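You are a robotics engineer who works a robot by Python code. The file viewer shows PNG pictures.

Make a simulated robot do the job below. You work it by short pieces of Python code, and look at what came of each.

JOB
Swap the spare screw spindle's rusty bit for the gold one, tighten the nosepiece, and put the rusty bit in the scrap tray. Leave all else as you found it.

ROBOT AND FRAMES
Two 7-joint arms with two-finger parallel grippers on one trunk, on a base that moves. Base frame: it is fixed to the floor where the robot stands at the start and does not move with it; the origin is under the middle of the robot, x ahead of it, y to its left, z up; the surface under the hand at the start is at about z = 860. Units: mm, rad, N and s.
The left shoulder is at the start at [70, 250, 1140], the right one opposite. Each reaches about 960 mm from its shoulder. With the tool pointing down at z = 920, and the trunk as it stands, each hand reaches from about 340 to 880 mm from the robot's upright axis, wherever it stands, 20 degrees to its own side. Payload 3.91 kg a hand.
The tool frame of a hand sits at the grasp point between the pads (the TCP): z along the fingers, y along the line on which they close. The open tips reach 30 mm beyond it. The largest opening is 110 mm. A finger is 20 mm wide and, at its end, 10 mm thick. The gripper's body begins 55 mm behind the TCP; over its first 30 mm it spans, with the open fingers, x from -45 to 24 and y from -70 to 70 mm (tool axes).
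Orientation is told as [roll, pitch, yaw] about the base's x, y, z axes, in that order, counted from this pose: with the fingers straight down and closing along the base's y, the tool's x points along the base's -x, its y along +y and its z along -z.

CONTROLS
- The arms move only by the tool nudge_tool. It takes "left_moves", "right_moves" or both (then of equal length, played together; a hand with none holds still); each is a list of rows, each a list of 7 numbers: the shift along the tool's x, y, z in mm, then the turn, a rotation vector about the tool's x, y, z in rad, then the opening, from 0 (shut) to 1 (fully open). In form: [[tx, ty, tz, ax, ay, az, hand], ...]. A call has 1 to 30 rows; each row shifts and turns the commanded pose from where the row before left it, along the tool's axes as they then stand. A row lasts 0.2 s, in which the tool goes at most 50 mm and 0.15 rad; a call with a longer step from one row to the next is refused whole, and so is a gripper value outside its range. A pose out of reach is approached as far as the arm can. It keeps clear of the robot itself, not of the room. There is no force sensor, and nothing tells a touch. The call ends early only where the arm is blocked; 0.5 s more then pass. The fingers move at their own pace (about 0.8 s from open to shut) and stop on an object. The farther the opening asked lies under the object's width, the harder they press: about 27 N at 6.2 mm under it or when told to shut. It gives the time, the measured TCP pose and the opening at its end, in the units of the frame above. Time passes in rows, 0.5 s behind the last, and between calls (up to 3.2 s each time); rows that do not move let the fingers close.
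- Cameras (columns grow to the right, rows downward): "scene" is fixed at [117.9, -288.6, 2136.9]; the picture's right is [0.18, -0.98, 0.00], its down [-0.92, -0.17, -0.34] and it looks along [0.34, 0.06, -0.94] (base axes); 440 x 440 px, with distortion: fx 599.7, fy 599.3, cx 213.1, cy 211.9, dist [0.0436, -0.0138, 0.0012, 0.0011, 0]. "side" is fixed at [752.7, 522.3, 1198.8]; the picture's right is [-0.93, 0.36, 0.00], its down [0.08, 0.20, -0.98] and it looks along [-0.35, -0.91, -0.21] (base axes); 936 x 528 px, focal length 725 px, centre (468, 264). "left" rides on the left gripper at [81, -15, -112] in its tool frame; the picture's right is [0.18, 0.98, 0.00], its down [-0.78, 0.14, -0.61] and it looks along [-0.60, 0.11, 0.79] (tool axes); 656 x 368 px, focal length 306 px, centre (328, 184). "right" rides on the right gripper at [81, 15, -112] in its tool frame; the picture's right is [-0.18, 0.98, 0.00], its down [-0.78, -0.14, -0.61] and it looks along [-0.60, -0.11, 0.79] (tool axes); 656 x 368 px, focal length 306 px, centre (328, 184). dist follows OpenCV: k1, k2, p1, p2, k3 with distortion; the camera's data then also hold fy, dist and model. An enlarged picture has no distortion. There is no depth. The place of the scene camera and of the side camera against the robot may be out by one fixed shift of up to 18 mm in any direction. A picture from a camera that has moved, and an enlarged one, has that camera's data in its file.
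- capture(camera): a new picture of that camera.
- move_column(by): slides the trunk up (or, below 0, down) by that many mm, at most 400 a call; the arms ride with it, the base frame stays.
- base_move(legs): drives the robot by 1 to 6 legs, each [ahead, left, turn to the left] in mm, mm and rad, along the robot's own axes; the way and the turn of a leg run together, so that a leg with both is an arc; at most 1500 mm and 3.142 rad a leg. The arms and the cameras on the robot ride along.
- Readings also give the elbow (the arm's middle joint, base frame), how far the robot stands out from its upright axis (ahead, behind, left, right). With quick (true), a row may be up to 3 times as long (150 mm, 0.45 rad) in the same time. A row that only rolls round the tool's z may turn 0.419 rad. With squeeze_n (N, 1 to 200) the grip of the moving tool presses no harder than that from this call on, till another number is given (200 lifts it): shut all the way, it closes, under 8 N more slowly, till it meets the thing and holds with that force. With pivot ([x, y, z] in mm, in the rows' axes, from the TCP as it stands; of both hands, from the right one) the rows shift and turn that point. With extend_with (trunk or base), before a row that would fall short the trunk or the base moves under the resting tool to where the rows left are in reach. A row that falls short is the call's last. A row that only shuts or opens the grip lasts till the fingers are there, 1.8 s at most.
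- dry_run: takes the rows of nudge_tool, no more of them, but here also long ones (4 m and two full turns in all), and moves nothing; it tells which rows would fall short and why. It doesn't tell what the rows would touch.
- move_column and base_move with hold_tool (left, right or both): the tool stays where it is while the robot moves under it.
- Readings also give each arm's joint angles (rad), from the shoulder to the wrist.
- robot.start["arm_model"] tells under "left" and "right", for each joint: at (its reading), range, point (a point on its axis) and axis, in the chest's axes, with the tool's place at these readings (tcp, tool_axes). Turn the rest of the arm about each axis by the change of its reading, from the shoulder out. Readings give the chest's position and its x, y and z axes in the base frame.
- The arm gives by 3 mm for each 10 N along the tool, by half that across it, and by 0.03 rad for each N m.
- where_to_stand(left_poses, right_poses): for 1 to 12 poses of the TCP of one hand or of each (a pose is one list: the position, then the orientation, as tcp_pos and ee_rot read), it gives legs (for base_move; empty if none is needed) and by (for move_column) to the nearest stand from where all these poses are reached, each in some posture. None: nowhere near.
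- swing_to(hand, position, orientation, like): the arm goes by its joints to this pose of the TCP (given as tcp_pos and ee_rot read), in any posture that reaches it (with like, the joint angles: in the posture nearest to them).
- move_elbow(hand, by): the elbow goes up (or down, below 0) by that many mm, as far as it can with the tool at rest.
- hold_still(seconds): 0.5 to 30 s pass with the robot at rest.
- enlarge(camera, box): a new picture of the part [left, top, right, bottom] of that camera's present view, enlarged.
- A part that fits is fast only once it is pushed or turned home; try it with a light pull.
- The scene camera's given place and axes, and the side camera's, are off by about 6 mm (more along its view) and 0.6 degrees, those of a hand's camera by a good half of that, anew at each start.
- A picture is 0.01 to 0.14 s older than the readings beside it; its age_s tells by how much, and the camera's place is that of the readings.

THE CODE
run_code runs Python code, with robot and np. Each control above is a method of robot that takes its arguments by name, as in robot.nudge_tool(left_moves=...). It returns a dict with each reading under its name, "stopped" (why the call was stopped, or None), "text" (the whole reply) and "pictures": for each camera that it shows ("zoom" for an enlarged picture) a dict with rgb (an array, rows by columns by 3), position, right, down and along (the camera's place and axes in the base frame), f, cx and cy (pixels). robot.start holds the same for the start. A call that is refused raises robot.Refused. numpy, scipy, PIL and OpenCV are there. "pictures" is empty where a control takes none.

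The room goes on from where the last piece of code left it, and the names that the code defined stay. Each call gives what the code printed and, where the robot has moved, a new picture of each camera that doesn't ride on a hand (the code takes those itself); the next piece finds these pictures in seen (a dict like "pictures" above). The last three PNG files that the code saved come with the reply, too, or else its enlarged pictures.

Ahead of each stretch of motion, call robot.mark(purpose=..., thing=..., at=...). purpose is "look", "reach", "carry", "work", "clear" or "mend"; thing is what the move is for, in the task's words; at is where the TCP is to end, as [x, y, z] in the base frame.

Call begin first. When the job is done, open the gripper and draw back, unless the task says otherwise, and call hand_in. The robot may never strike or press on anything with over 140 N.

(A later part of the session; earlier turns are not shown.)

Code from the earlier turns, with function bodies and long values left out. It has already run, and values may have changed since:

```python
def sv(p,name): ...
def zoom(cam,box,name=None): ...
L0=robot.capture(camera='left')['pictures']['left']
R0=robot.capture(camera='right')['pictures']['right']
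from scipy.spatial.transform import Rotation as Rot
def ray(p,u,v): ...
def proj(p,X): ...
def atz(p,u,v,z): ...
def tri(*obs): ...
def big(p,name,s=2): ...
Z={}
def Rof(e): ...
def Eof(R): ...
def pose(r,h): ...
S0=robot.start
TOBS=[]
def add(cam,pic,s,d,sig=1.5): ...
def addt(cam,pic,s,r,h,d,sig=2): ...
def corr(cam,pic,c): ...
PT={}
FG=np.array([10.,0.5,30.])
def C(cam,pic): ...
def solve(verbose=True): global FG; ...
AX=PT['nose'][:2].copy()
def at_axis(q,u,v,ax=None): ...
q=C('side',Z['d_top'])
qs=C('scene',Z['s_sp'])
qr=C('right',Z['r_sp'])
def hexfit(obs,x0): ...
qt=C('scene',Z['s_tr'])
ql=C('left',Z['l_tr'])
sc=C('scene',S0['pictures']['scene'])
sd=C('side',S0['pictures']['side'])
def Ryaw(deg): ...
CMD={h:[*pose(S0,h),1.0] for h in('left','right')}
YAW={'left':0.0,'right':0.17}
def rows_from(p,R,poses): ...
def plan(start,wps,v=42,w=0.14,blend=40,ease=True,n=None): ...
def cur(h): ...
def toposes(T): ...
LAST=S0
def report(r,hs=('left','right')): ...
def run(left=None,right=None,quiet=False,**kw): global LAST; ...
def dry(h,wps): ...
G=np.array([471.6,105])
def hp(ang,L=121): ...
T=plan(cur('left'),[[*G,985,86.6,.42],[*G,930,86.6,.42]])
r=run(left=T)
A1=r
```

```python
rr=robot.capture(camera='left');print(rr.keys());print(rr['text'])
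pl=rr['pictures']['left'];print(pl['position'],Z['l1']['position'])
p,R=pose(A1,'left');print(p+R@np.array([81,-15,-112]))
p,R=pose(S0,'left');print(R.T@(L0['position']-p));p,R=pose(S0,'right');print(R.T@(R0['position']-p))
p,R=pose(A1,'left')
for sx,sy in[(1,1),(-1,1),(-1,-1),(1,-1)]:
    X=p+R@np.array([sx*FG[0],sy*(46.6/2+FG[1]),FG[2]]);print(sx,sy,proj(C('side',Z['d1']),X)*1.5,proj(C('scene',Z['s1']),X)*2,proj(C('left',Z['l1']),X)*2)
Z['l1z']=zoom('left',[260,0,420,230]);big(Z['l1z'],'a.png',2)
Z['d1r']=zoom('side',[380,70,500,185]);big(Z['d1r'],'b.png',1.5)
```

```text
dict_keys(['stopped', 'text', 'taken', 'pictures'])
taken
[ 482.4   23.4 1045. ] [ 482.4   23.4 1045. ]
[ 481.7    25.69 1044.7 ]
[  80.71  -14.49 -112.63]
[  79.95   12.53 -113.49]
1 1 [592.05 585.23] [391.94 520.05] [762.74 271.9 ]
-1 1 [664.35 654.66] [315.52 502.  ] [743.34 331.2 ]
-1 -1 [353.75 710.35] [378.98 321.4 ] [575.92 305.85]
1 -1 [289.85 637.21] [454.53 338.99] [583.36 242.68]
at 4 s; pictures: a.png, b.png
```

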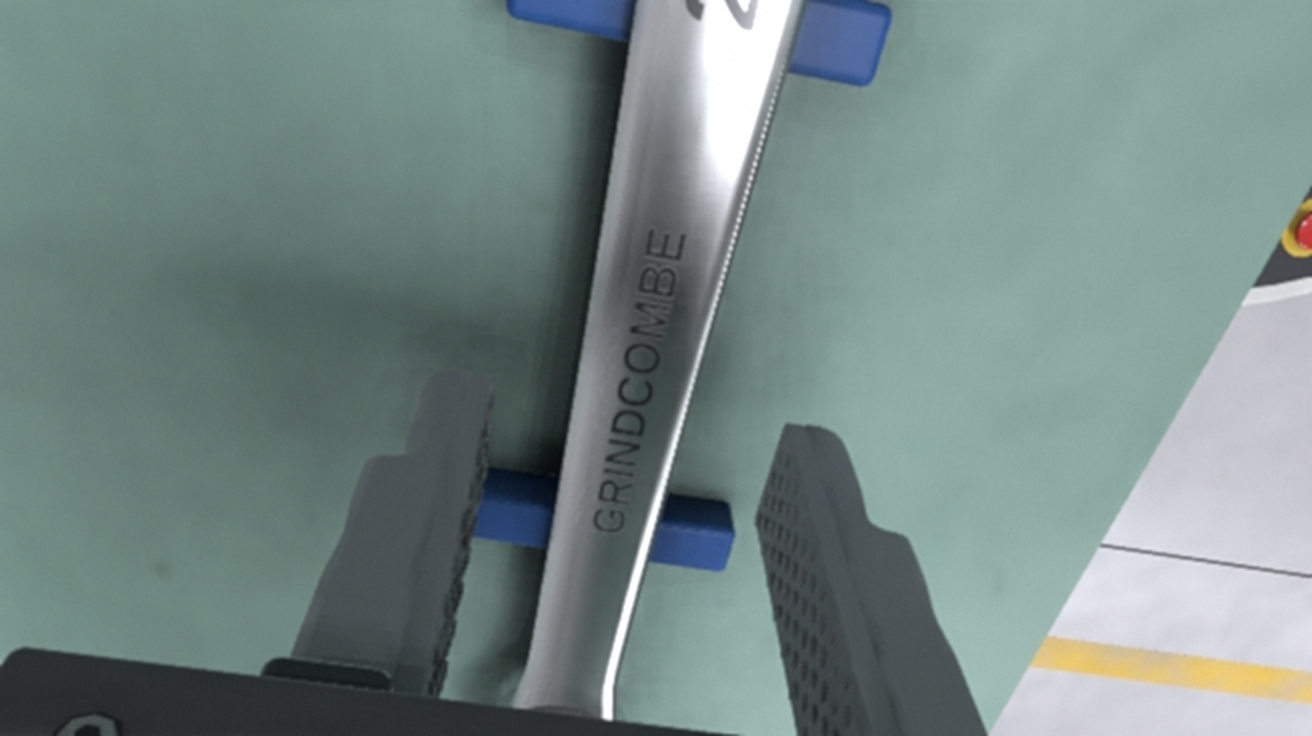

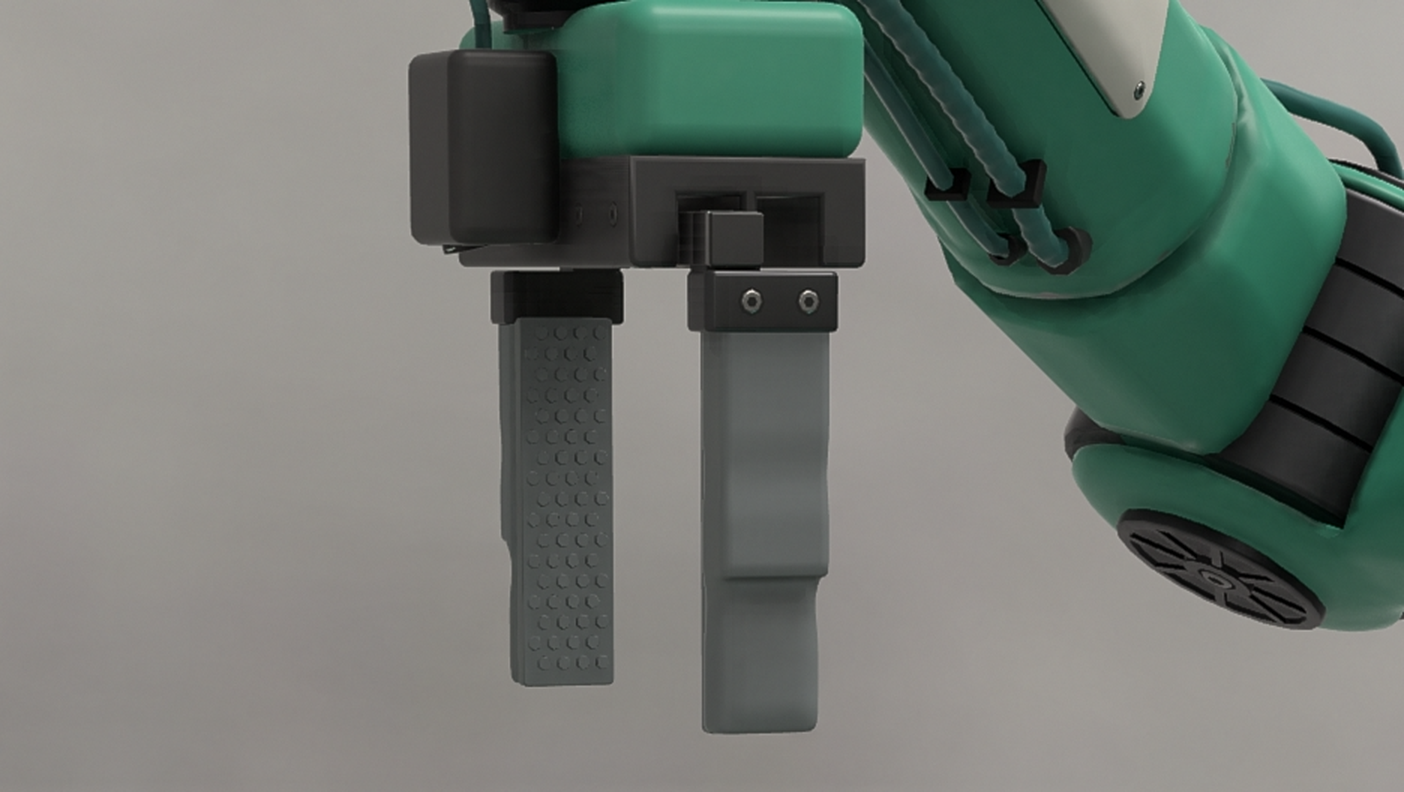

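```python
def camM(p):
    M=np.array([p['right'],p['down'],p['along']],float).T;U,_,Vt=np.linalg.svd(M);return U@Vt
for r_,pic,h in[(S0,L0,'left'),(A1,Z['l1'],'left'),(S0,R0,'right')]:
    p,R=pose(r_,h);print((R.T@camM(pic)).T.round(4).tolist())
def mount(h):
    s=1 if h=='left' else -1
    al=np.array([-0.6043,s*0.1095,0.7892]);al/=np.linalg.norm(al)
    ri=np.array([s*0.1783,0.984,0]);ri-=al*(ri@al);ri/=np.linalg.norm(ri)
    return np.array([81,-15*s,-112.]),np.array([ri,np.cross(al,ri),al]).T
def cpose(pic,h):
    t,M=mount(h);R=camM(pic)@M.T;return np.array(pic['position'])-R@t,R
for pic,h in[(L0,'left'),(Z['l1'],'left'),(R0,'right')]:
    p,R=cpose(pic,h);print(p,np.degrees(Eof(R)))
R1=robot.capture(camera='right')['pictures']['right'];p,R=cpose(R1,'right');print('right now',p,np.degrees(Eof(R)),A1['right_tcp_pos'],np.degrees(A1['right_ee_rot']))
print(A1['chest position'],A1['chest axes'],A1['robot x, y, heading'])
Z['r_sp1']=zoom('right',[470,20,656,190]);big(Z['r_sp1'],'a.png')
```

```text
[[0.1784, 0.984, -0.0008], [-0.7757, 0.1401, -0.6153], [-0.6053, 0.1104, 0.7883]]
[[0.1799, 0.9837, -0.0], [-0.7738, 0.1415, -0.6175], [-0.6074, 0.1111, 0.7866]]
[[-0.1814, 0.9834, -0.0024], [-0.7758, -0.1446, -0.6141], [-0.6043, -0.1095, 0.7892]]
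[ 576.03   50.34 1126.66] [ 0.12 -0.02  0.01]
[472.21 105.06 932.94] [ 0.04  0.05 86.55]
[ 431.66 -416.26 1132.89] [ 0.08 -0.08 -0.01]
right now [ 431.76 -416.64 1132.81] [ 0.14 -0.03 -0.01] [430.6, -414.1, 1131.3] [0.06 0.   0.17]
[4.0, -1.4, 1136.1] [[1.0, 0.0, -0.0033], [0.0, 1.0, 0.001], [0.0033, -0.001, 1.0]] [-2.8, -2.2, -0.001]
at 4 s; pictures: a.png
```

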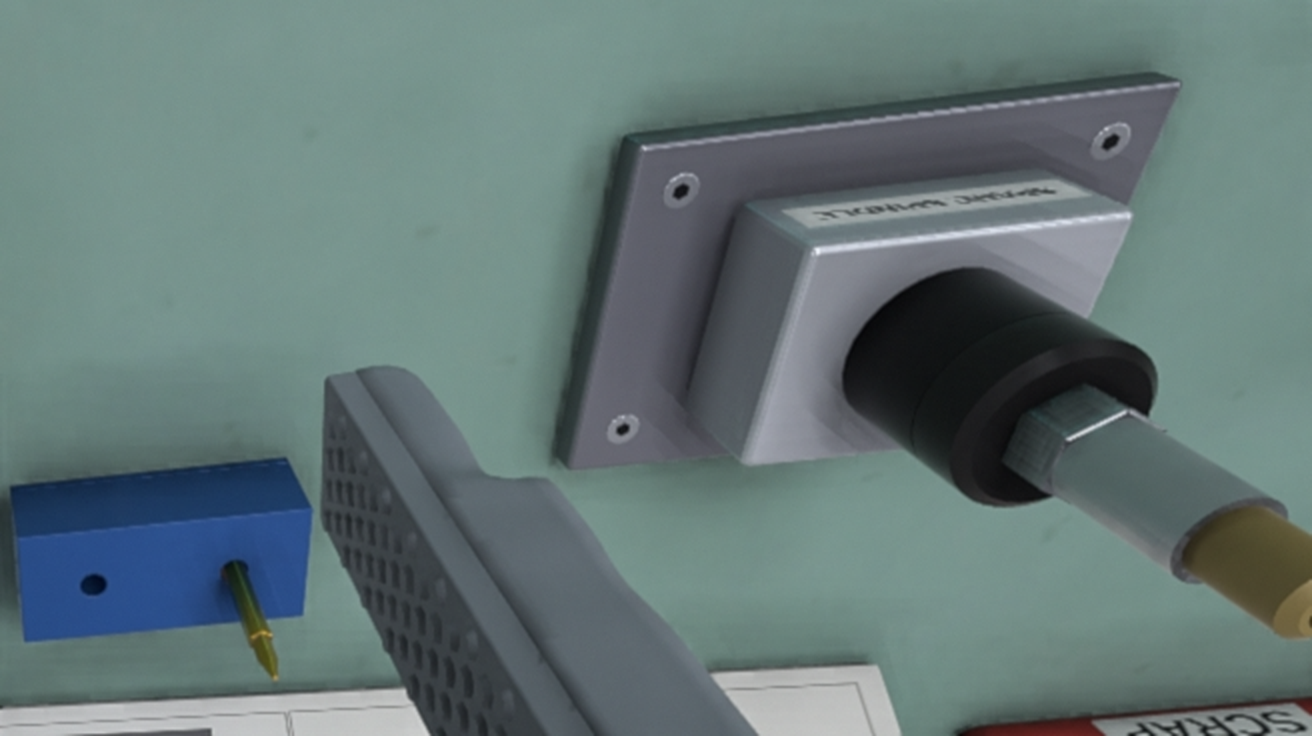

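```python
TOBS.clear()
def addt(cam,pic,s,pr,op,d,sig=2):
    for k,(u,v) in d.items(): TOBS.append((cam,pic,(pr[0],pr[1],op),k,u/s,v/s,sig/s))
pl0=cpose(L0,'left');pr0=cpose(R0,'right');pl1=cpose(Z['l1'],'left');pr1=cpose(R1,'right')
addt('left',Z['l_f1'],1,pl0,110,{(1,-1):(333,72),(-1,-1):(340,268)},3)
addt('left',Z['l_f2'],1,pl0,110,{(1,1):(968-656,66),(-1,1):(889-656,237)},3)
addt('right',Z['r_f1'],1,pr0,110,{(1,-1):(317,431-368),(-1,-1):(394,603-368)},3)
addt('right',Z['r_f2'],1,pr0,110,{(1,1):(913-656,457-368),(-1,1):(908-656,668-368)},3)
addt('side',Z['d_fing'],1.5,pl0,110,{(-1,-1):(391,563),(1,-1):(562,554)},3)
addt('side',Z['d1'],1.5,pl1,46.3,{(1,1):(591,579),(-1,1):(664,646),(-1,-1):(347,703)},3)
addt('scene',Z['s1'],2,pl1,46.3,{(1,-1):(457,337)},3)
addt('left',Z['l1z'],2,pl1,46.3,{(1,1):(787,423),(-1,1):(755,522),(1,-1):(493,376)},3)
addt('side',Z['d1r'],1.5,pr1,110,{(-1,-1):(523,686),(1,-1):(613,684)},3)
add('scene',Z['s_w1'],2.5,dict(E=(141,460)),3);add('side',Z['d_w'],1.5,dict(E=(897,592)),3);add('left',Z['l1z'],2,dict(E=(686,233)),3)
solve()
ql=C('left',Z['l1z']);p,R=pl1
for u,v in[(626,50),(600,220),(574,390),(545,570),(790,60),(738,230),(692,400),(645,570)]:
    X=atz(ql,u/2,v/2,878);print(X,R.T@(X-p))
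```

```text
cost 15.712137890615367 212 FG [ 9.8   1.04 30.19] shift [ -0.78   4.89 -12.19]
scene [-6.1   3.17 17.52] [ 0.23 -0.01 -0.02]
side [ 3.68 13.22  1.71] [ 0.26  0.23 -0.33]
left [-1.    0.33 -2.89] [-0.25 -0.31 -0.06]
right [ 2.41  0.49 -3.86] [-0.23  0.11 -0.28]
E [466.08  75.23 880.44] [0.34 0.38 0.79]
FL [576.62 -96.29 872.15] [0.32 0.41 0.75]
FR [ 570.17 -208.29  872.16] [0.37 0.44 0.76]
NL [504.67 -92.23 872.13] [0.32 0.42 0.75]
NR [ 498.18 -204.07  872.15] [0.38 0.43 0.76]
cBL [ 689.01 -109.56  869.73] [0.92 0.53 1.87]
cp1 [ 665.59 -337.56  875.53] [0.53 0.59 0.9 ]
cs1 [ 671.21 -352.72  888.15] [0.53 0.59 0.9 ]
cs2 [ 658.46 -467.91  888.3 ] [0.61 0.69 0.95]
cw1 [ 671.58 -369.53  891.81] [1.13 0.6  1.83]
cw2 [ 662.45 -451.96  891.51] [1.27 0.71 2.04]
gtip [ 587.04 -331.46  949.83] [0.42 0.46 0.8 ]
h1 [ 587.06 -331.55  893.59] [0.45 0.49 0.8 ]
h2 [ 584.54 -375.57  893.59] [0.51 0.52 0.8 ]
hFL [ 608.05 -309.92  893.57] [0.44 0.49 0.8 ]
hFR [ 602.95 -399.55  893.59] [0.5  0.55 0.8 ]
hNL [ 568.62 -307.89  893.57] [0.42 0.47 0.8 ]
hNLb [ 568.66 -307.79  860.09] [0.45 0.49 0.83]
hNR [ 563.54 -397.05  893.59] [0.5  0.56 0.8 ]
jF [480.7  -32.26 880.37] [0.43 0.53 0.85]
jFi [475.82  -8.45 880.65] [0.43 0.53 0.85]
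jN [458.01 -37.11 880.97] [0.44 0.53 0.86]
jNi [453.31 -13.27 881.16] [0.44 0.53 0.85]
lab1 [731.98  54.83 880.72] [2.17 0.98 4.05]
lab2 [727.38 -15.79 882.23] [1.43 0.6  2.7 ]
lab3 [726.9  -15.96 864.5 ] [1.49 0.62 2.87]
nose [ 537.36 -150.21 1035.93] [0.29 0.45 0.74]
res ('right', (-1, 1), array([ 0.03, -0.99]))
res ('scene', (1, -1), array([0.66, 0.21]))
[479.72  49.5  878.  ] [ 54.96 -10.89  54.98]
[480.99  75.45 878.  ] [ 28.99 -10.59  54.96]
[482.56 107.49 878.  ] [ -3.09 -10.23  54.93]
[484.99 150.82 878.  ] [-46.49 -10.05  54.89]
[454.42  47.9  878.  ] [58.08 14.27 55.  ]
[457.42  74.34 878.  ] [31.51 12.87 54.98]
[460.   106.91 878.  ] [-1.15 12.25 54.95]
[463.48 148.24 878.  ] [-42.62  11.26  54.91]
at 4 s; pictures: none, as the robot has not moved
```

```python
AX=PT['nose'][:2].copy()
def now(h):
    pic=robot.capture(camera=h)['pictures'][h];p,R=cpose(pic,h)
    print(h,'true',p,np.degrees(Eof(R)),'minus cmd',p-CMD[h][0]);return p,R,pic
T=list(plan(cur('left'),[[470.8,105,894,86.6,.42]],v=18))
T.append([470.8,105,894,86.6,0]);T.append([470.8,105,894,86.6,0])
r=run(left=T)
GRIPW=now('left');GW_CMD=cur('left')
Z['s2']=zoom('scene',[70,205,144,279]);big(Z['s2'],'a.png',2.5)
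Z['d2']=zoom('side',[490,438,650,528]);big(Z['d2'],'b.png',1.5)
big(GRIPW[2],'c.png',2)
```

```text
left tcp [468.6 107.3 894.1] rot [ 0.17  0.   86.63] open 22.3 | err [-2.2  2.3  0.1] [0.01 0.17 0.03] 
   j [ 1.5   0.64 -1.65  2.08 -1.68  1.49 -0.18] elbow [403.5, 472.5, 1117.7]
t 6.0 stopped None
left true [468.08 107.14 895.7 ] [ 0.18 -0.04 86.61] minus cmd [-2.72  2.14  1.7 ]
at 6 s; pictures: scene, side, a.png, b.png, c.png
```

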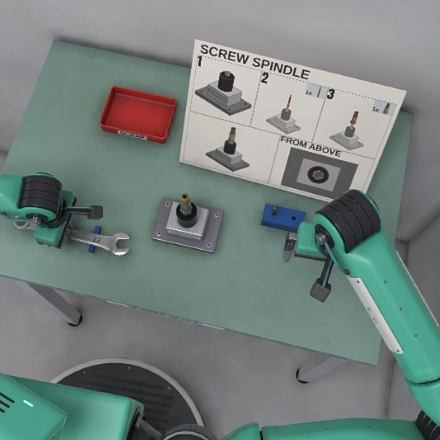

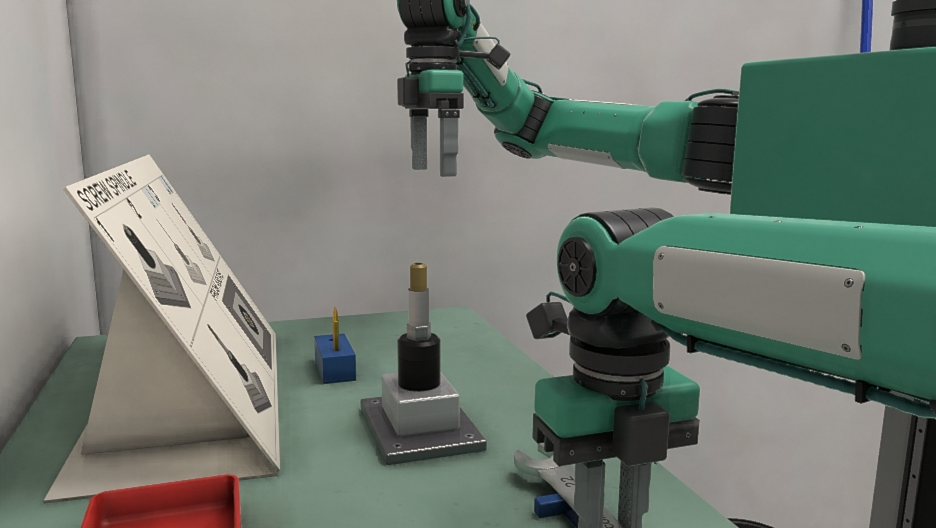

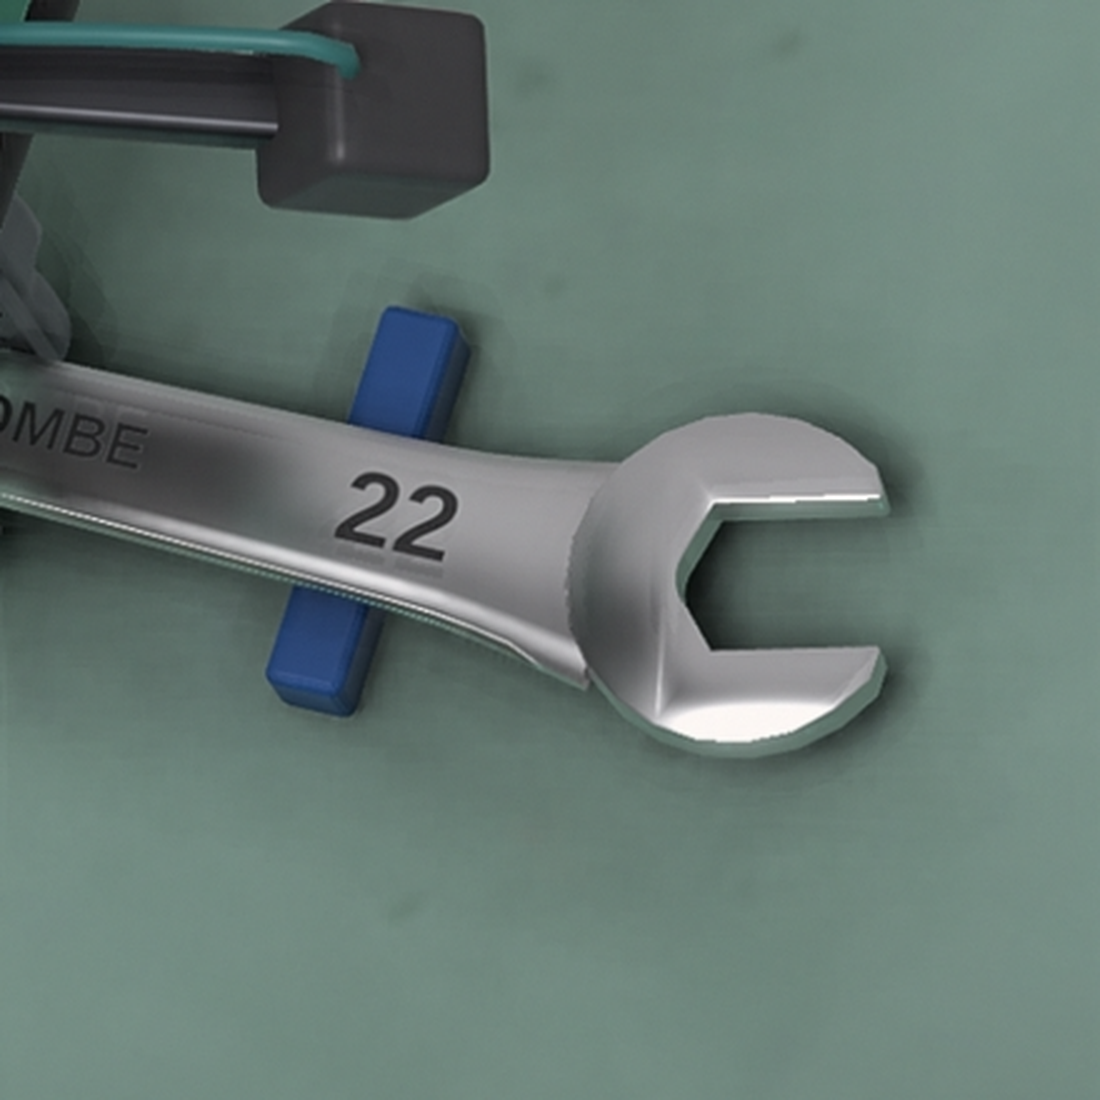

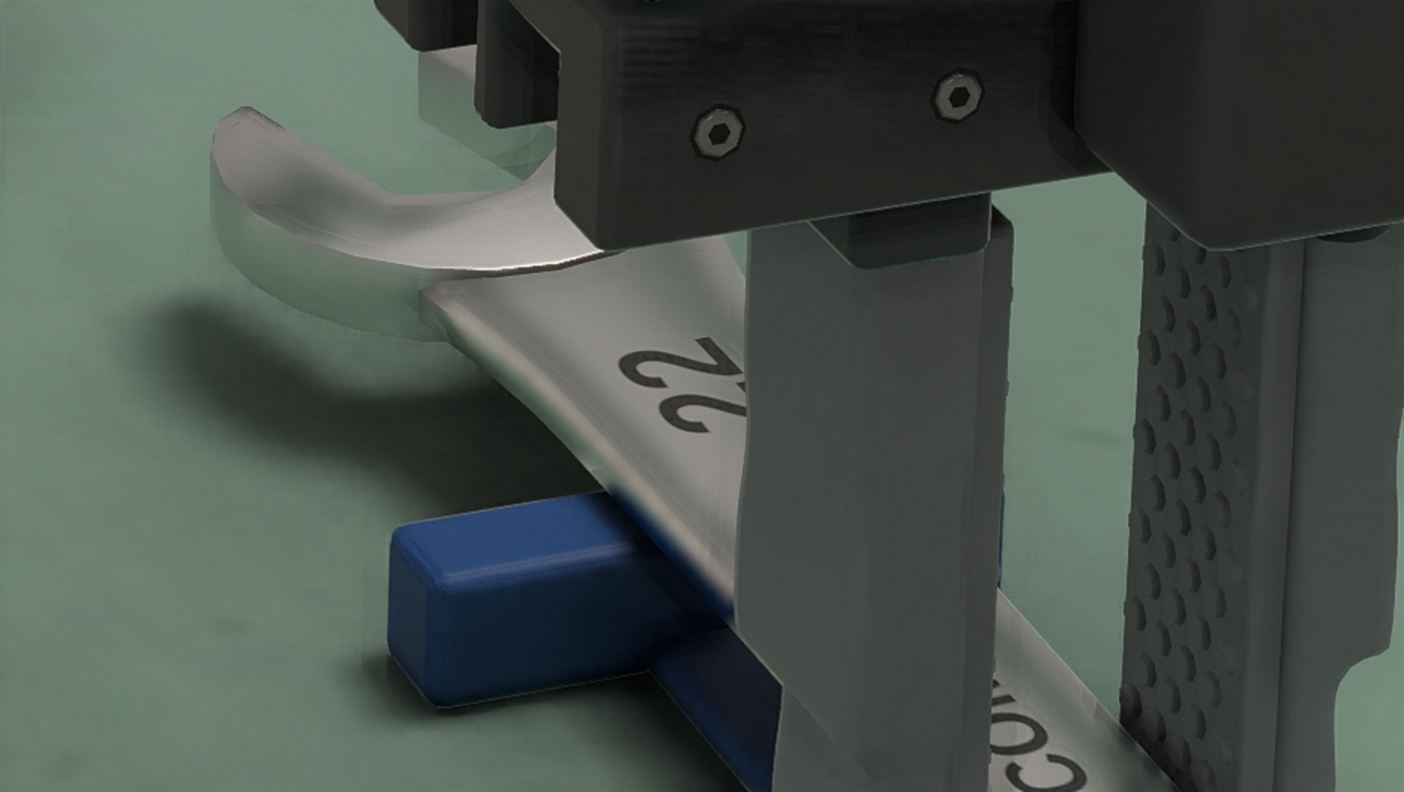

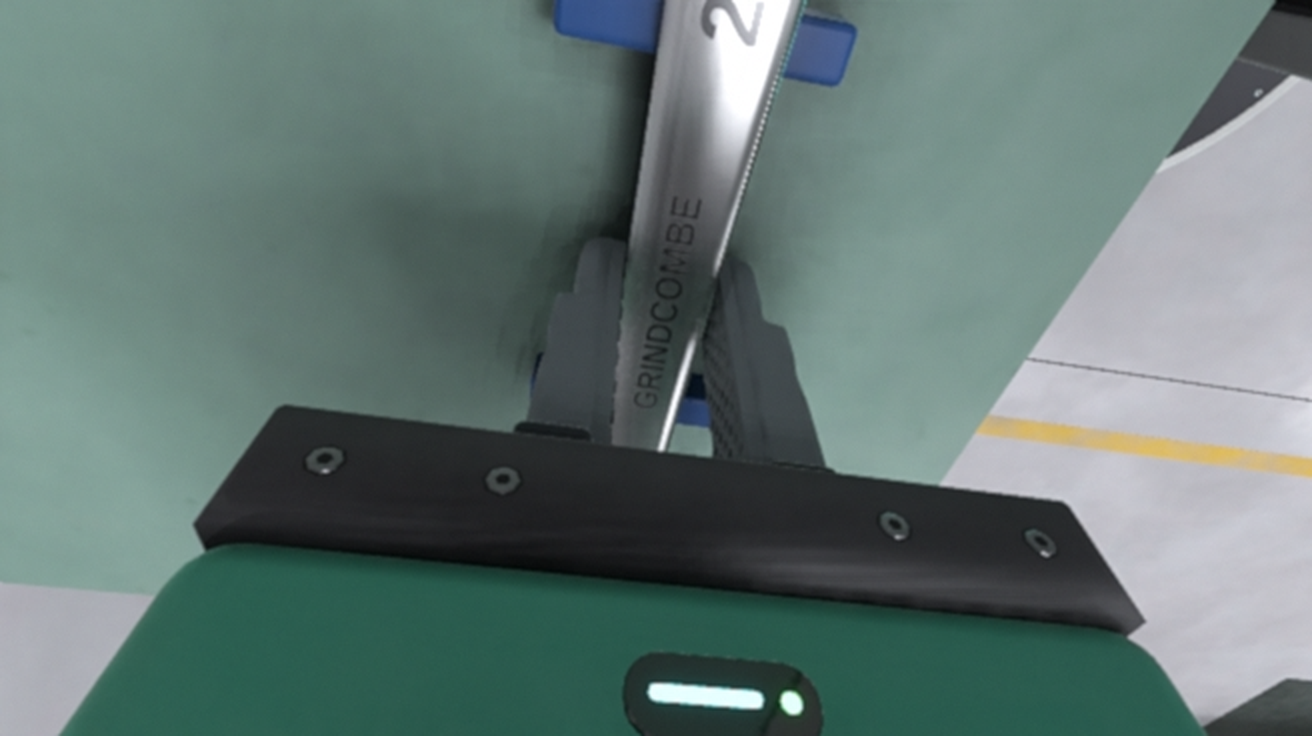

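```python
def u2(deg): return np.array([np.cos(np.radians(deg)),np.sin(np.radians(deg))])
def rot2(v,deg):
    c,s=u2(deg);return np.array([c*v[0]-s*v[1],s*v[0]+c*v[1]])
def jaw(jF,jN,jFi,jNi):
    d=(jF-jFi+jN-jNi)[:2];a=np.degrees(np.arctan2(d[1],d[0]))
    S=(jFi+jNi)[:2]/2+6.5*u2(a);return S,a
qw=C('scene',Z['s2'])
pts=[atz(qw,u/2.5,v/2.5,880.9) for u,v in[(881,494),(878,647),(712,500),(709,651)]]
S,a=jaw(*pts);print(pts,S,a)
WS=rot2(S-CMD['left'][0][:2],-YAW['left']);WA=a-YAW['left'];print(WS,WA)
hx=hexfit([(C('side',Z['d_top']),1.5,*t) for t in[(0,1,596,553),(1,1,665,572),(2,1,762,566),(3,1,788,536),(0,0,597,659),(1,0,666,678),(2,0,764,671),(3,0,790,640)]]+
 [(C('scene',Z['s_sp']),2.5,*t) for t in[(2,1,442,340),(3,1,502,391),(4,1,584,367),(5,1,606,291),(3,0,506,422),(4,0,587,401)]],[0,12.7,973,960])
WZ=894+(hx[2]+hx[3])/2-876.9+0.5
def wpose(jawdeg,back=0,lat=0,z=None):
    yaw=jawdeg-WA;Sx=AX-back*u2(jawdeg)+lat*u2(jawdeg+90)
    return [*(Sx-rot2(WS,yaw)),WZ if z is None else z,yaw,0]
print(wpose(-63.3,34))
robot.mark(purpose='carry',thing='wrench to the nosepiece hex',at=wpose(-63.3,34)[:3])
T=plan(cur('left'),[[470.8,105,WZ-15,88,0],wpose(-63.3,75),wpose(-63.3,34)],v=32)
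r=run(left=T);n3=now('left')
Z['s3']=zoom('scene',[140,170,214,244]);big(Z['s3'],'a.png',2.5)
Z['d3']=zoom('side',[360,285,516,373]);big(Z['d3'],'b.png',1.5)
Z['r3']=zoom('right',[545,80,656,142]);big(Z['r3'],'c.png',2)
```

```text
[array([480.13, -32.36, 880.9 ]), array([457.37, -37.19, 880.9 ]), array([474.84,  -8.34, 880.9 ]), array([452.42, -13.25, 880.9 ])] [464.99 -17.15] -77.95265536974279
[-122.28   -1.44] -164.55265536974278
-3.213702863295462 [  12.65  973.72  959.8   537.33 -150.28] [ 0.18  0.3   0.61  1.18  0.91 -1.38  0.31  0.68  0.4  -0.9   0.56  1.09 -0.53 -1.   -1.23  0.45 -0.58 -3.86  0.27  0.15  0.47  1.39 -0.63 -0.11
  0.42  1.3   0.75 -0.25 -0.09 -0.19]
[np.float64(496.8054950045819), np.float64(-0.19144881013731663), np.float64(984.361760094747), np.float64(101.25265536974278), 0]
left tcp [497.5   0.7 986.1] rot [  0.17   0.17 101.47] open 22.3 | err [0.69 0.89 1.74] [-0.2   0.13  0.22] 
   j [ 1.63  0.36 -1.54  1.86 -1.5   1.6   0.14] elbow [451.7, 366.6, 1164.7]
t 8.0 stopped None
left true [497.24   0.16 986.82] [  0.11   0.08 101.38] minus cmd [0.43 0.35 2.46]
at 8 s; pictures: scene, side, a.png, b.png, c.png
```

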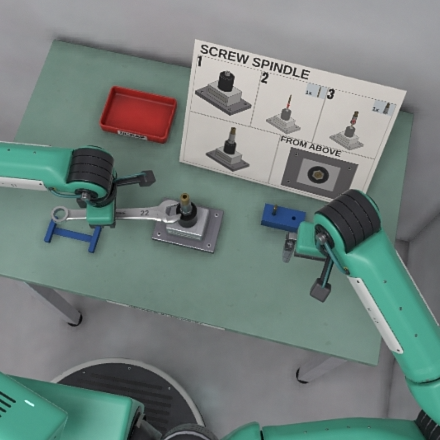

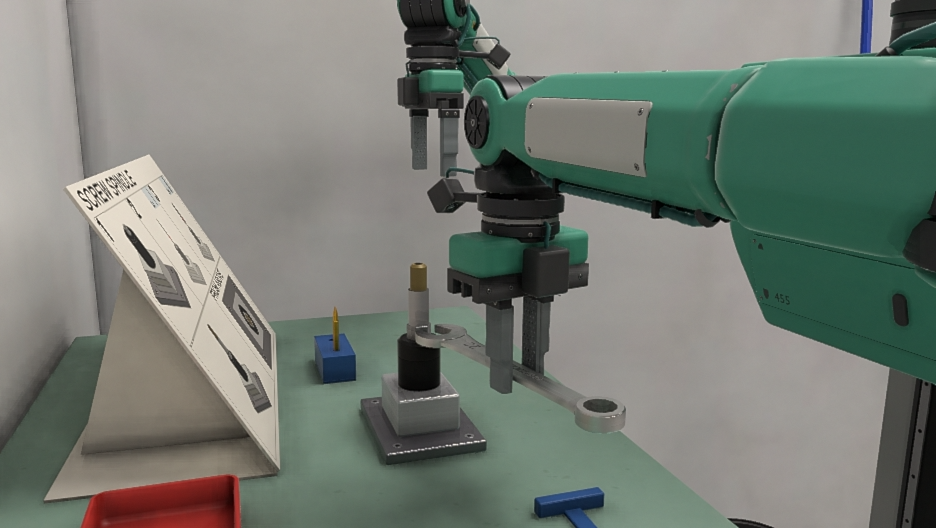

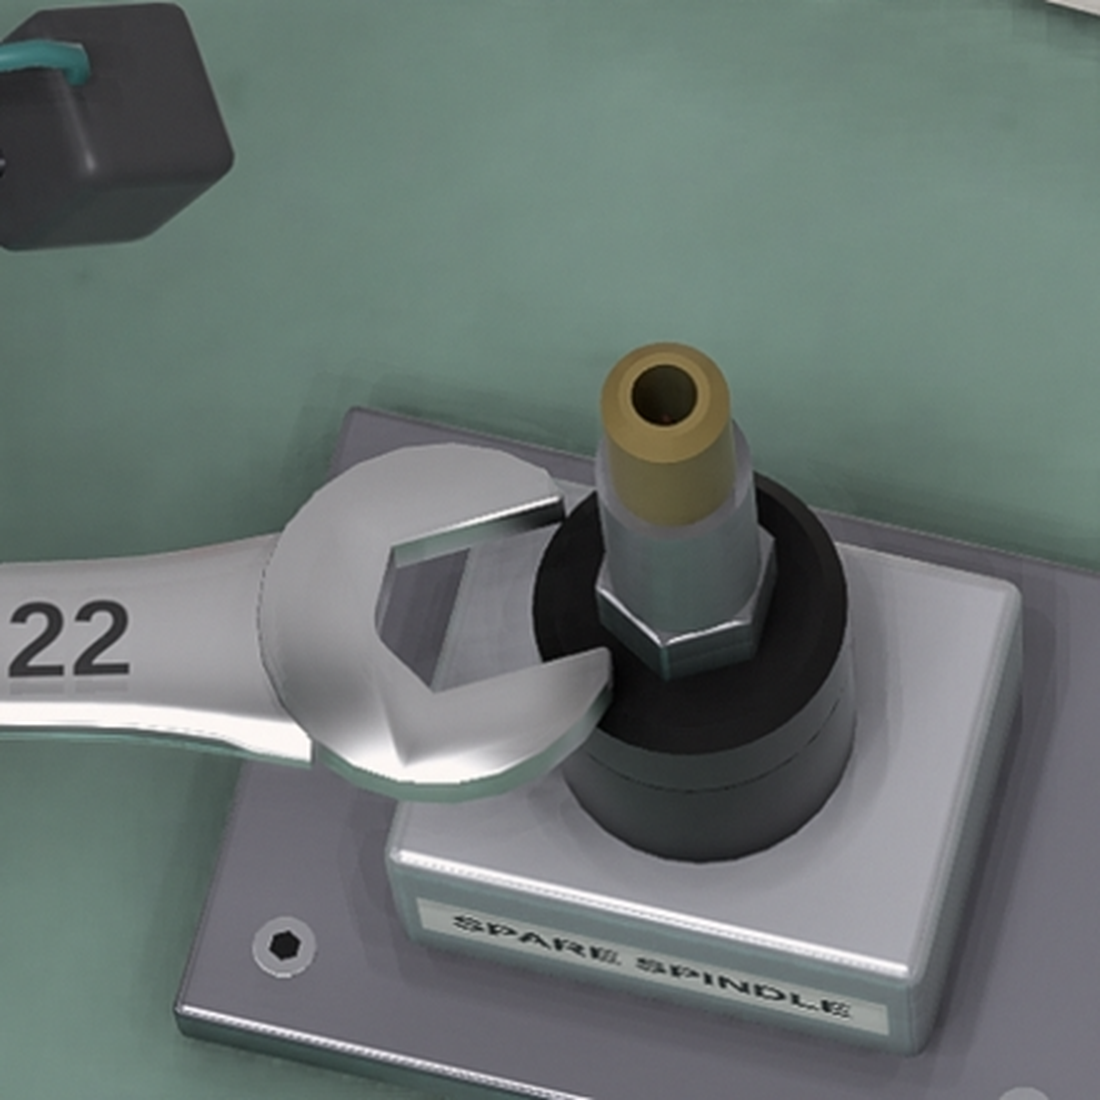

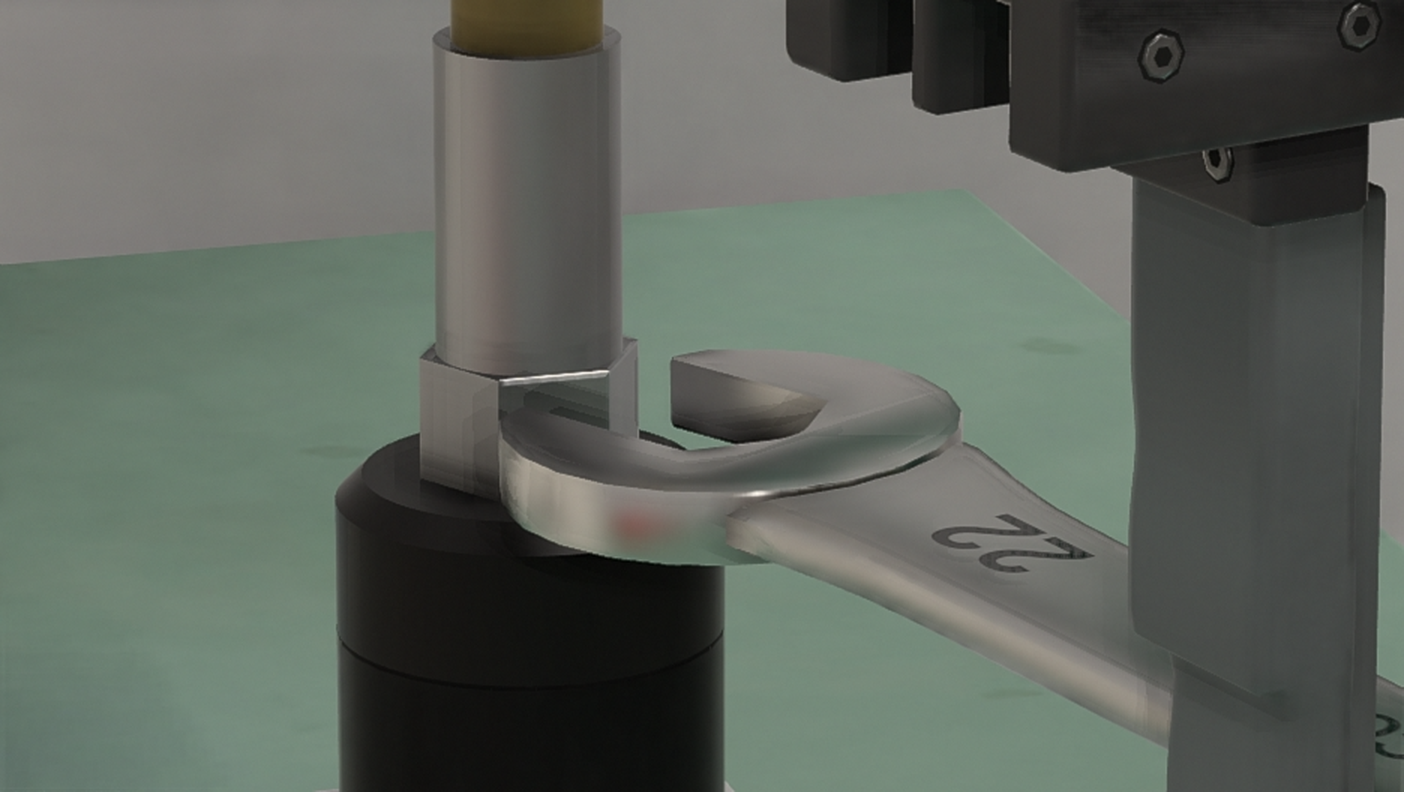

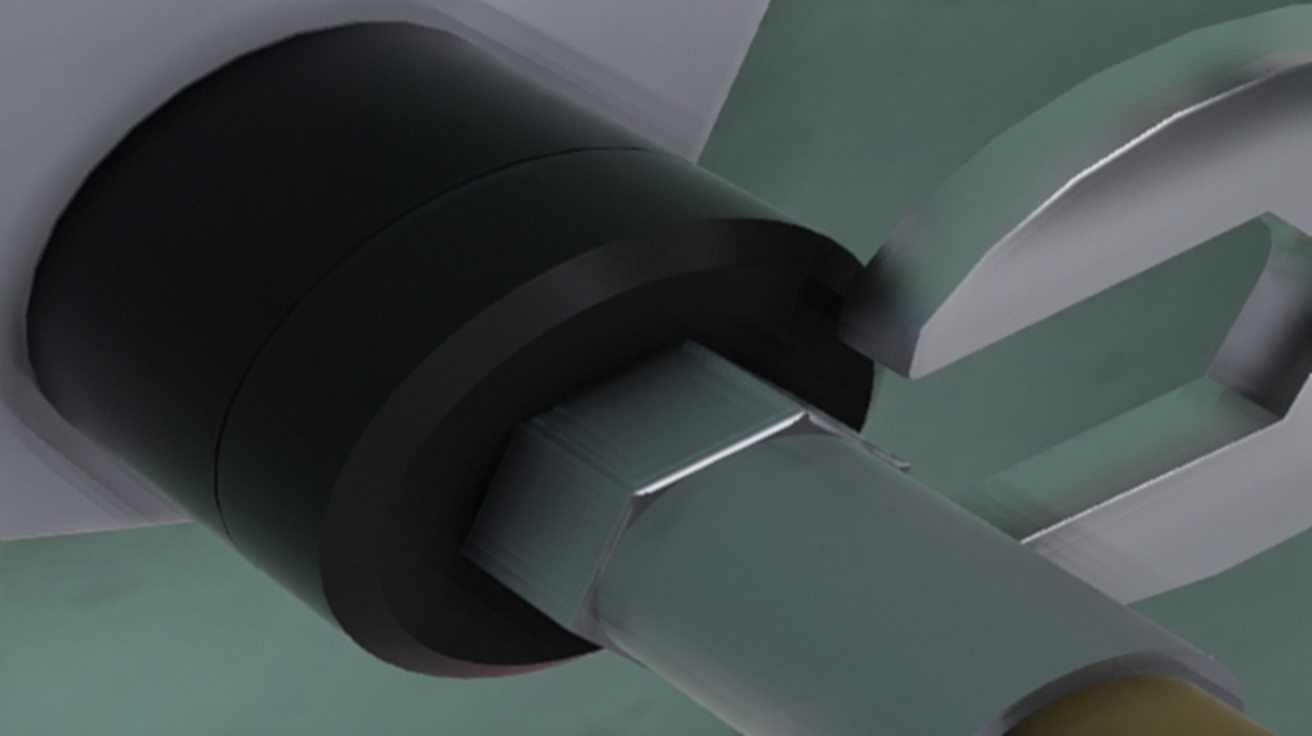

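```python
qs=C('scene',Z['s3']);qd=C('side',Z['d3'])
jN=tri((qs,607/2.5,647/2.5),(qd,671/1.5,357/1.5));jNi=tri((qs,433/2.5,692/2.5),(qd,826/1.5,401/1.5));print(jN,jNi)
print('hex corner',tri((qs,664/2.5,644/2.5),(qd,637/1.5,338/1.5)))
z=(jN[0][2]+jNi[0][2])/2
pts=[atz(qs,u/2.5,v/2.5,z) for u,v in[(559,495),(607,647),(391,546),(433,692)]]
S,a=jaw(*pts);print(pts,S,a)
def rel(X,deg): d=X[:2]-AX;return np.array([d@u2(deg),d@u2(deg+90)])
print('S rel',rel(S,-63.3),[rel(p,-63.3) for p in pts])
print('hex',[rel(atz(qs,u/2.5,v/2.5,973.7),-63.3) for u,v in[(597,588),(664,644),(753,619),(776,537)]])
```

```text
(array([ 523.3 , -142.11,  973.67]), [0.019844161238197135, 0.01984416123803946]) (array([ 512.73, -120.05,  973.74]), [0.1602542066499545, 0.16025420664996715])
hex corner (array([ 524.9 , -149.7 ,  973.96]), [0.10346465775003674, 0.1034646577500222])
[array([ 543.99, -131.2 ,  973.71]), array([ 523.26, -142.11,  973.71]), array([ 532.49, -109.95,  973.71]), array([ 512.59, -119.98,  973.71])] [ 525.5  -120.76] -62.926093716664326
S rel [-31.64   2.64] [array([-14.01,  14.46]), array([-13.57,  -8.95]), array([-38.16,  13.74]), array([-38.13,  -8.54])]
hex [array([-12.6 ,  -0.23]), array([ -5.97, -10.73]), array([  6.72, -10.66]), array([13.01,  0.03])]
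at 8 s; pictures: none, as the robot has not moved
```

```python
WS=rot2(S-CMD['left'][0][:2],-YAW['left']);WA=a-YAW['left'];WZ-=2.4
WS_true=rot2(S-n3[0][:2],-np.degrees(Eof(n3[1]))[2]);print(WS,WS_true)
robot.mark(purpose='carry',thing='wrench onto the nosepiece hex',at=wpose(-63.3,0)[:3])
r=run(left=plan(cur('left'),[wpose(-63.3,26.5)],n=2));n4=now('left')
Z['s4']=zoom('scene',[140,170,214,244]);big(Z['s4'],'a.png',2.5)
Z['d4']=zoom('side',[360,285,516,373]);big(Z['d4'],'b.png',1.5)
Z['r4']=zoom('right',[545,80,656,142]);big(Z['r4'],'c.png',2)
```

```text
[-123.85   -4.62] [-124.11   -3.85]
left tcp [497.7  -5.9 983.4] rot [  0.23  -0.11 100.78] open 22.3 | err [ 0.15 -0.11  1.44] [ 0.07  0.25 -0.1 ] 
   j [ 1.63  0.34 -1.55  1.85 -1.51  1.59  0.13] elbow [451.4, 363.5, 1167.4]
t 8.7 stopped None
left true [497.4   -5.87 985.62] [  0.23  -0.25 100.85] minus cmd [-0.15 -0.08  3.65]
at 9 s; pictures: scene, side, a.png, b.png, c.png
```

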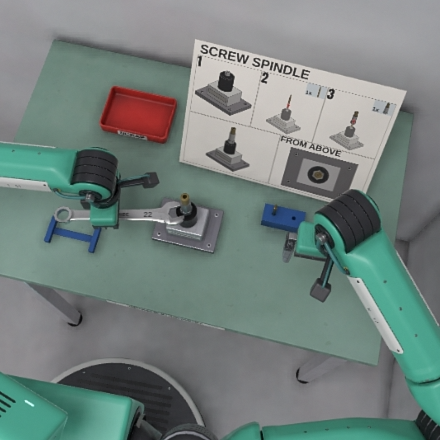

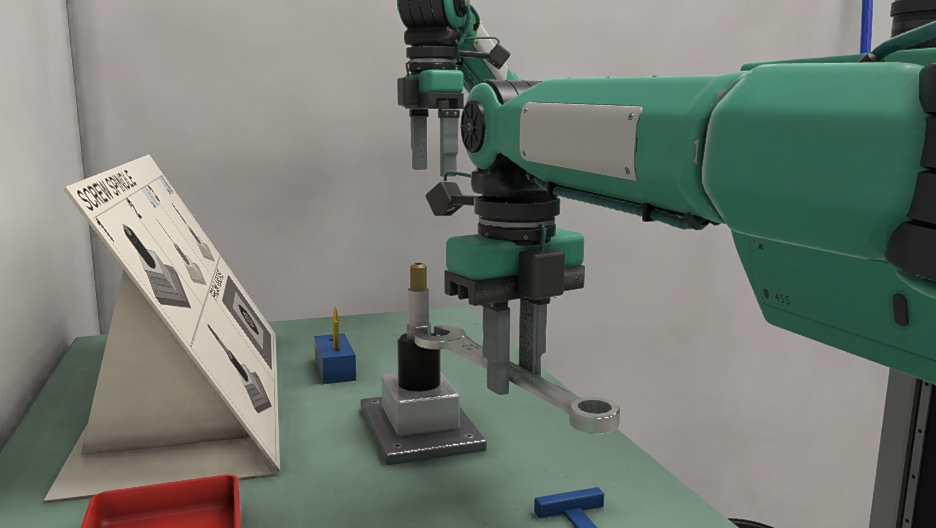

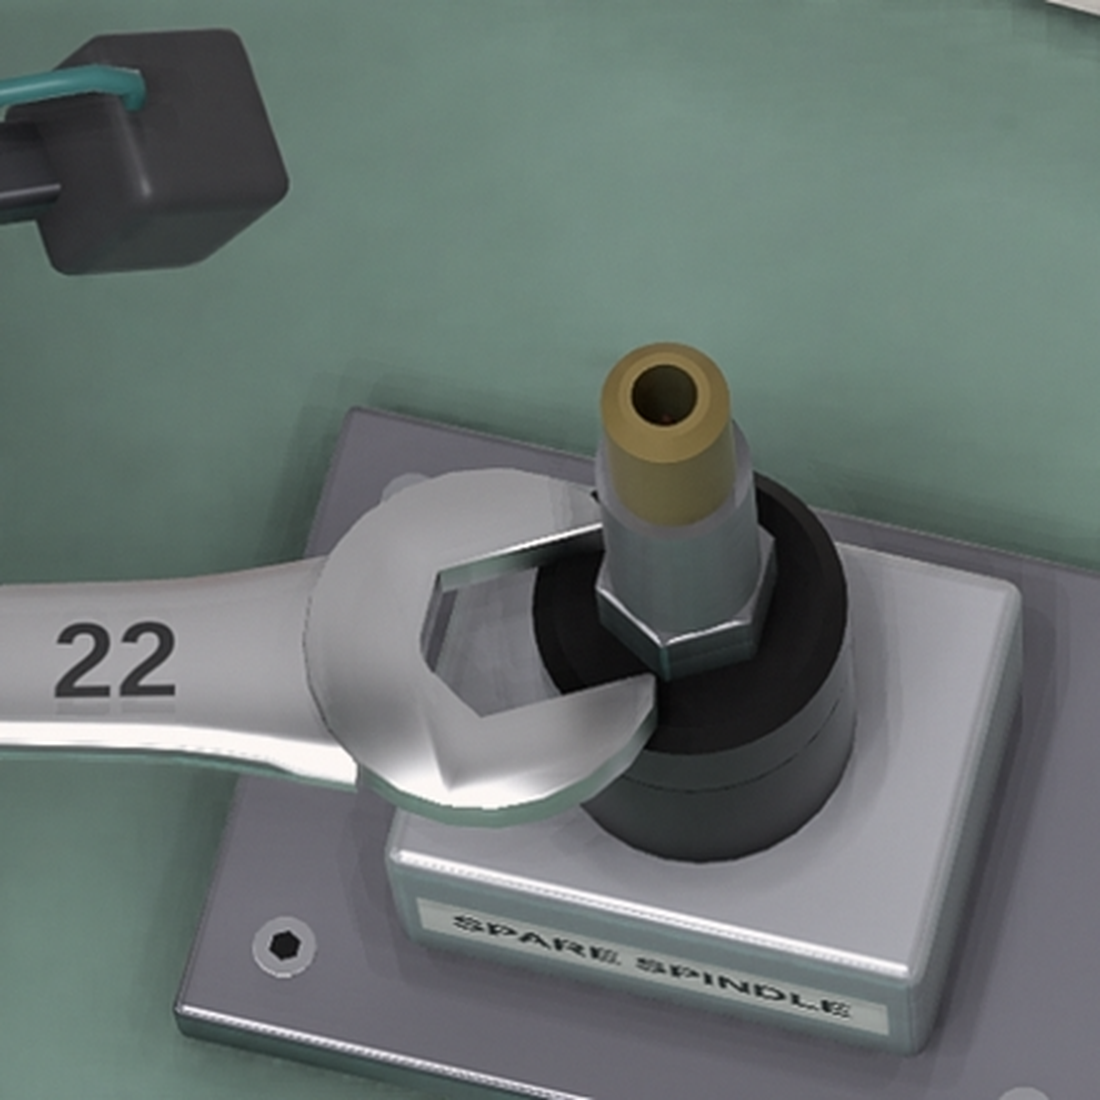

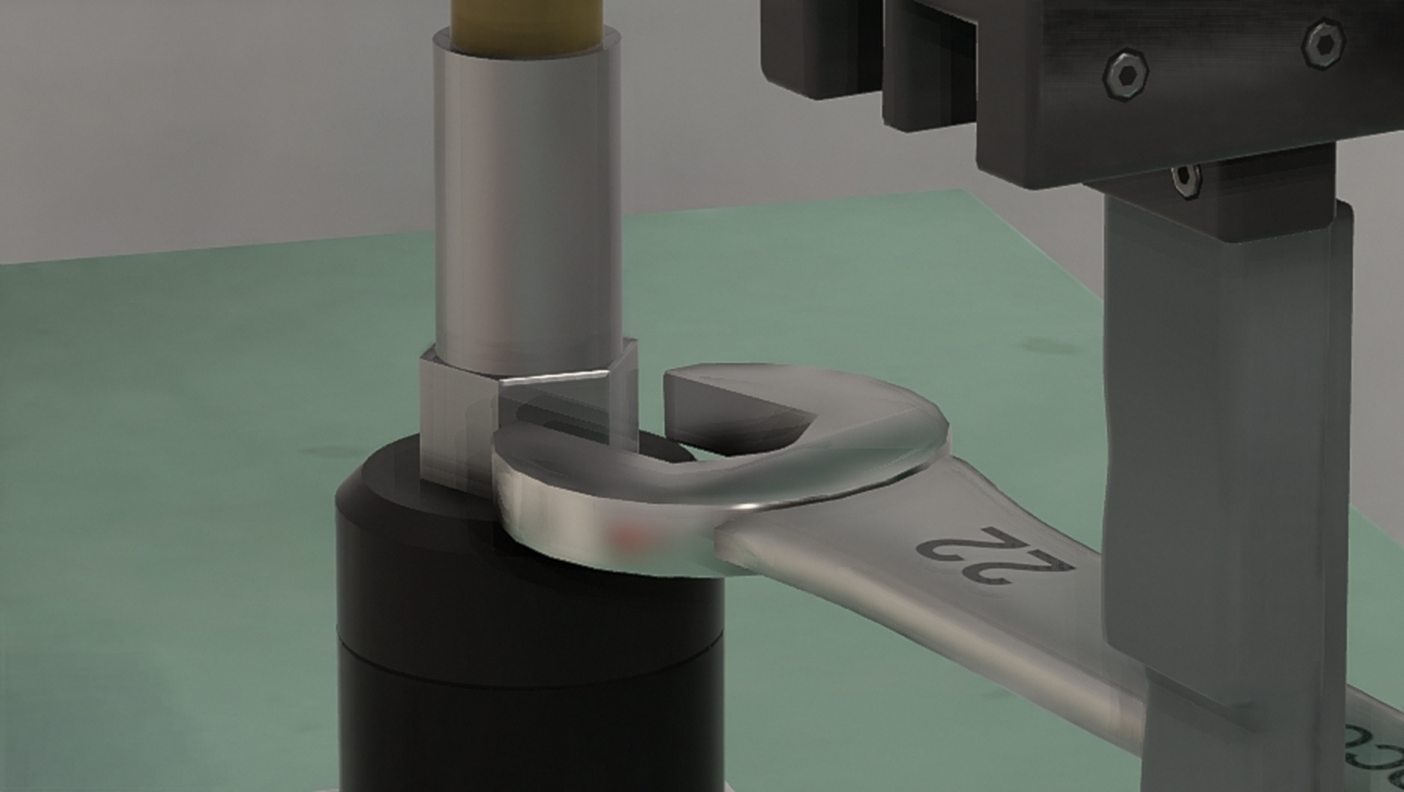

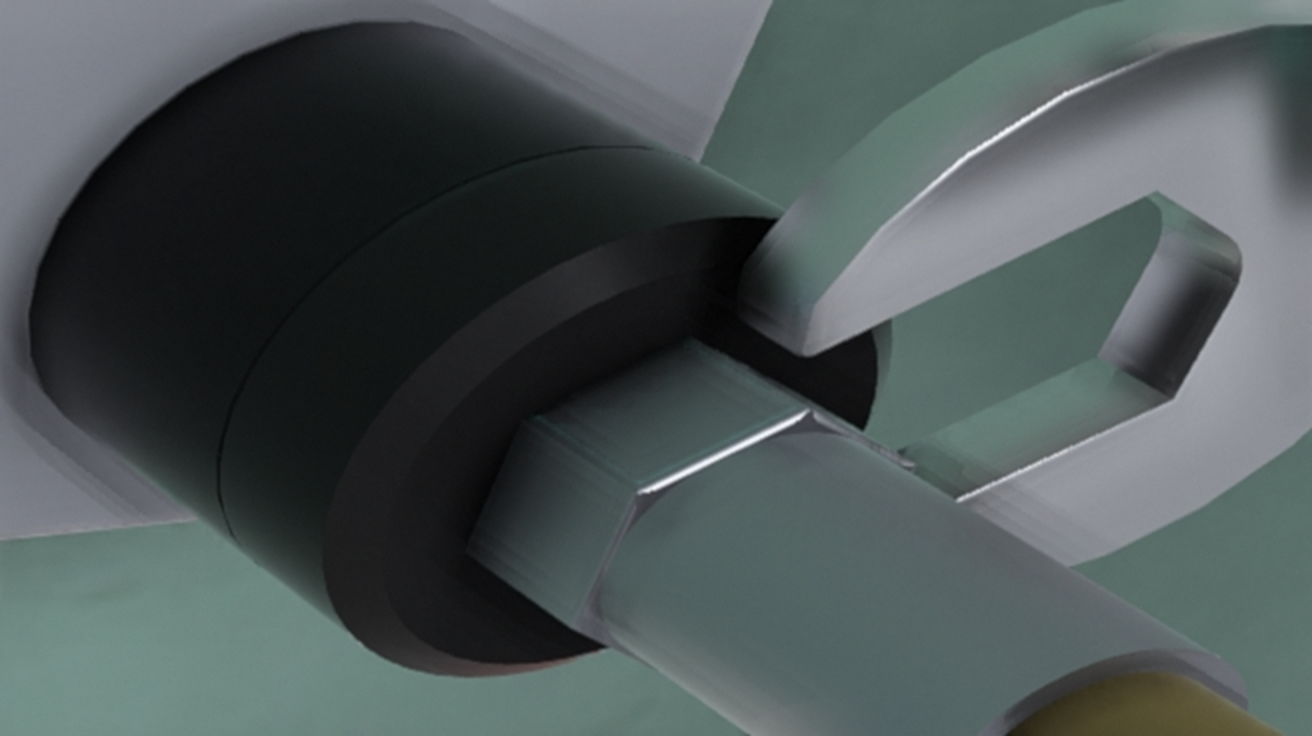

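```python
qs=C('scene',Z['s4']);qd=C('side',Z['d4'])
jN=tri((qs,651/2.5,673/2.5),(qd,664/1.5,372/1.5));jNi=tri((qs,483/2.5,717/2.5),(qd,817/1.5,414/1.5));print(jN,jNi)
z=(jN[0][2]+jNi[0][2])/2
pts=[atz(qs,u/2.5,v/2.5,z) for u,v in[(600,523),(651,673),(439,571),(483,717)]]
S,a=jaw(*pts);print(z,S,a)
print('S rel',rel(S,-63.3),[rel(p,-63.3) for p in pts])
```

```text
(array([ 521.98, -148.36,  969.98]), [0.05742750840636051, 0.05742750840650397]) (array([ 511.44, -126.96,  970.16]), [0.02063597479692511, 0.020635974796893906])
970.070389176466 [ 524.38 -127.61] -63.01429511091367
S rel [-26.03  -1.44] [array([-9.49, 10.27]), array([ -8.61, -12.98]), array([-32.66,   9.72]), array([-32.4 , -12.66])]
at 9 s; pictures: none, as the robot has not moved
```

```python
WS=rot2(S-CMD['left'][0][:2],-YAW['left'])
r=run(left=[wpose(-63.3,25.7,z=WZ+0.5),wpose(-63.3,23.5,z=WZ+0.5),wpose(-63.3,21,z=WZ+0.5)]);n5=now('left')
Z['s5']=zoom('scene',[140,170,214,244]);big(Z['s5'],'a.png',2.5)
Z['d5']=zoom('side',[360,285,516,373]);big(Z['d5'],'b.png',1.5)
Z['r5']=zoom('right',[545,80,656,142]);big(Z['r5'],'c.png',2)
```

```text
left tcp [500.6  -9.  983.7] rot [  0.23  -0.11 100.78] open 22.3 | err [-0.49  0.64  1.24] [ 0.07  0.25 -0.1 ] 
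   j [ 1.63  0.33 -1.55  1.84 -1.51  1.59  0.13] elbow [454.1, 359.8, 1165.1]
t 9.9 stopped None
left true [501.5   -9.79 983.69] [  0.27  -0.15 100.89] minus cmd [ 0.4  -0.16  1.23]
at 10 s; pictures: scene, side, a.png, b.png, c.png
```

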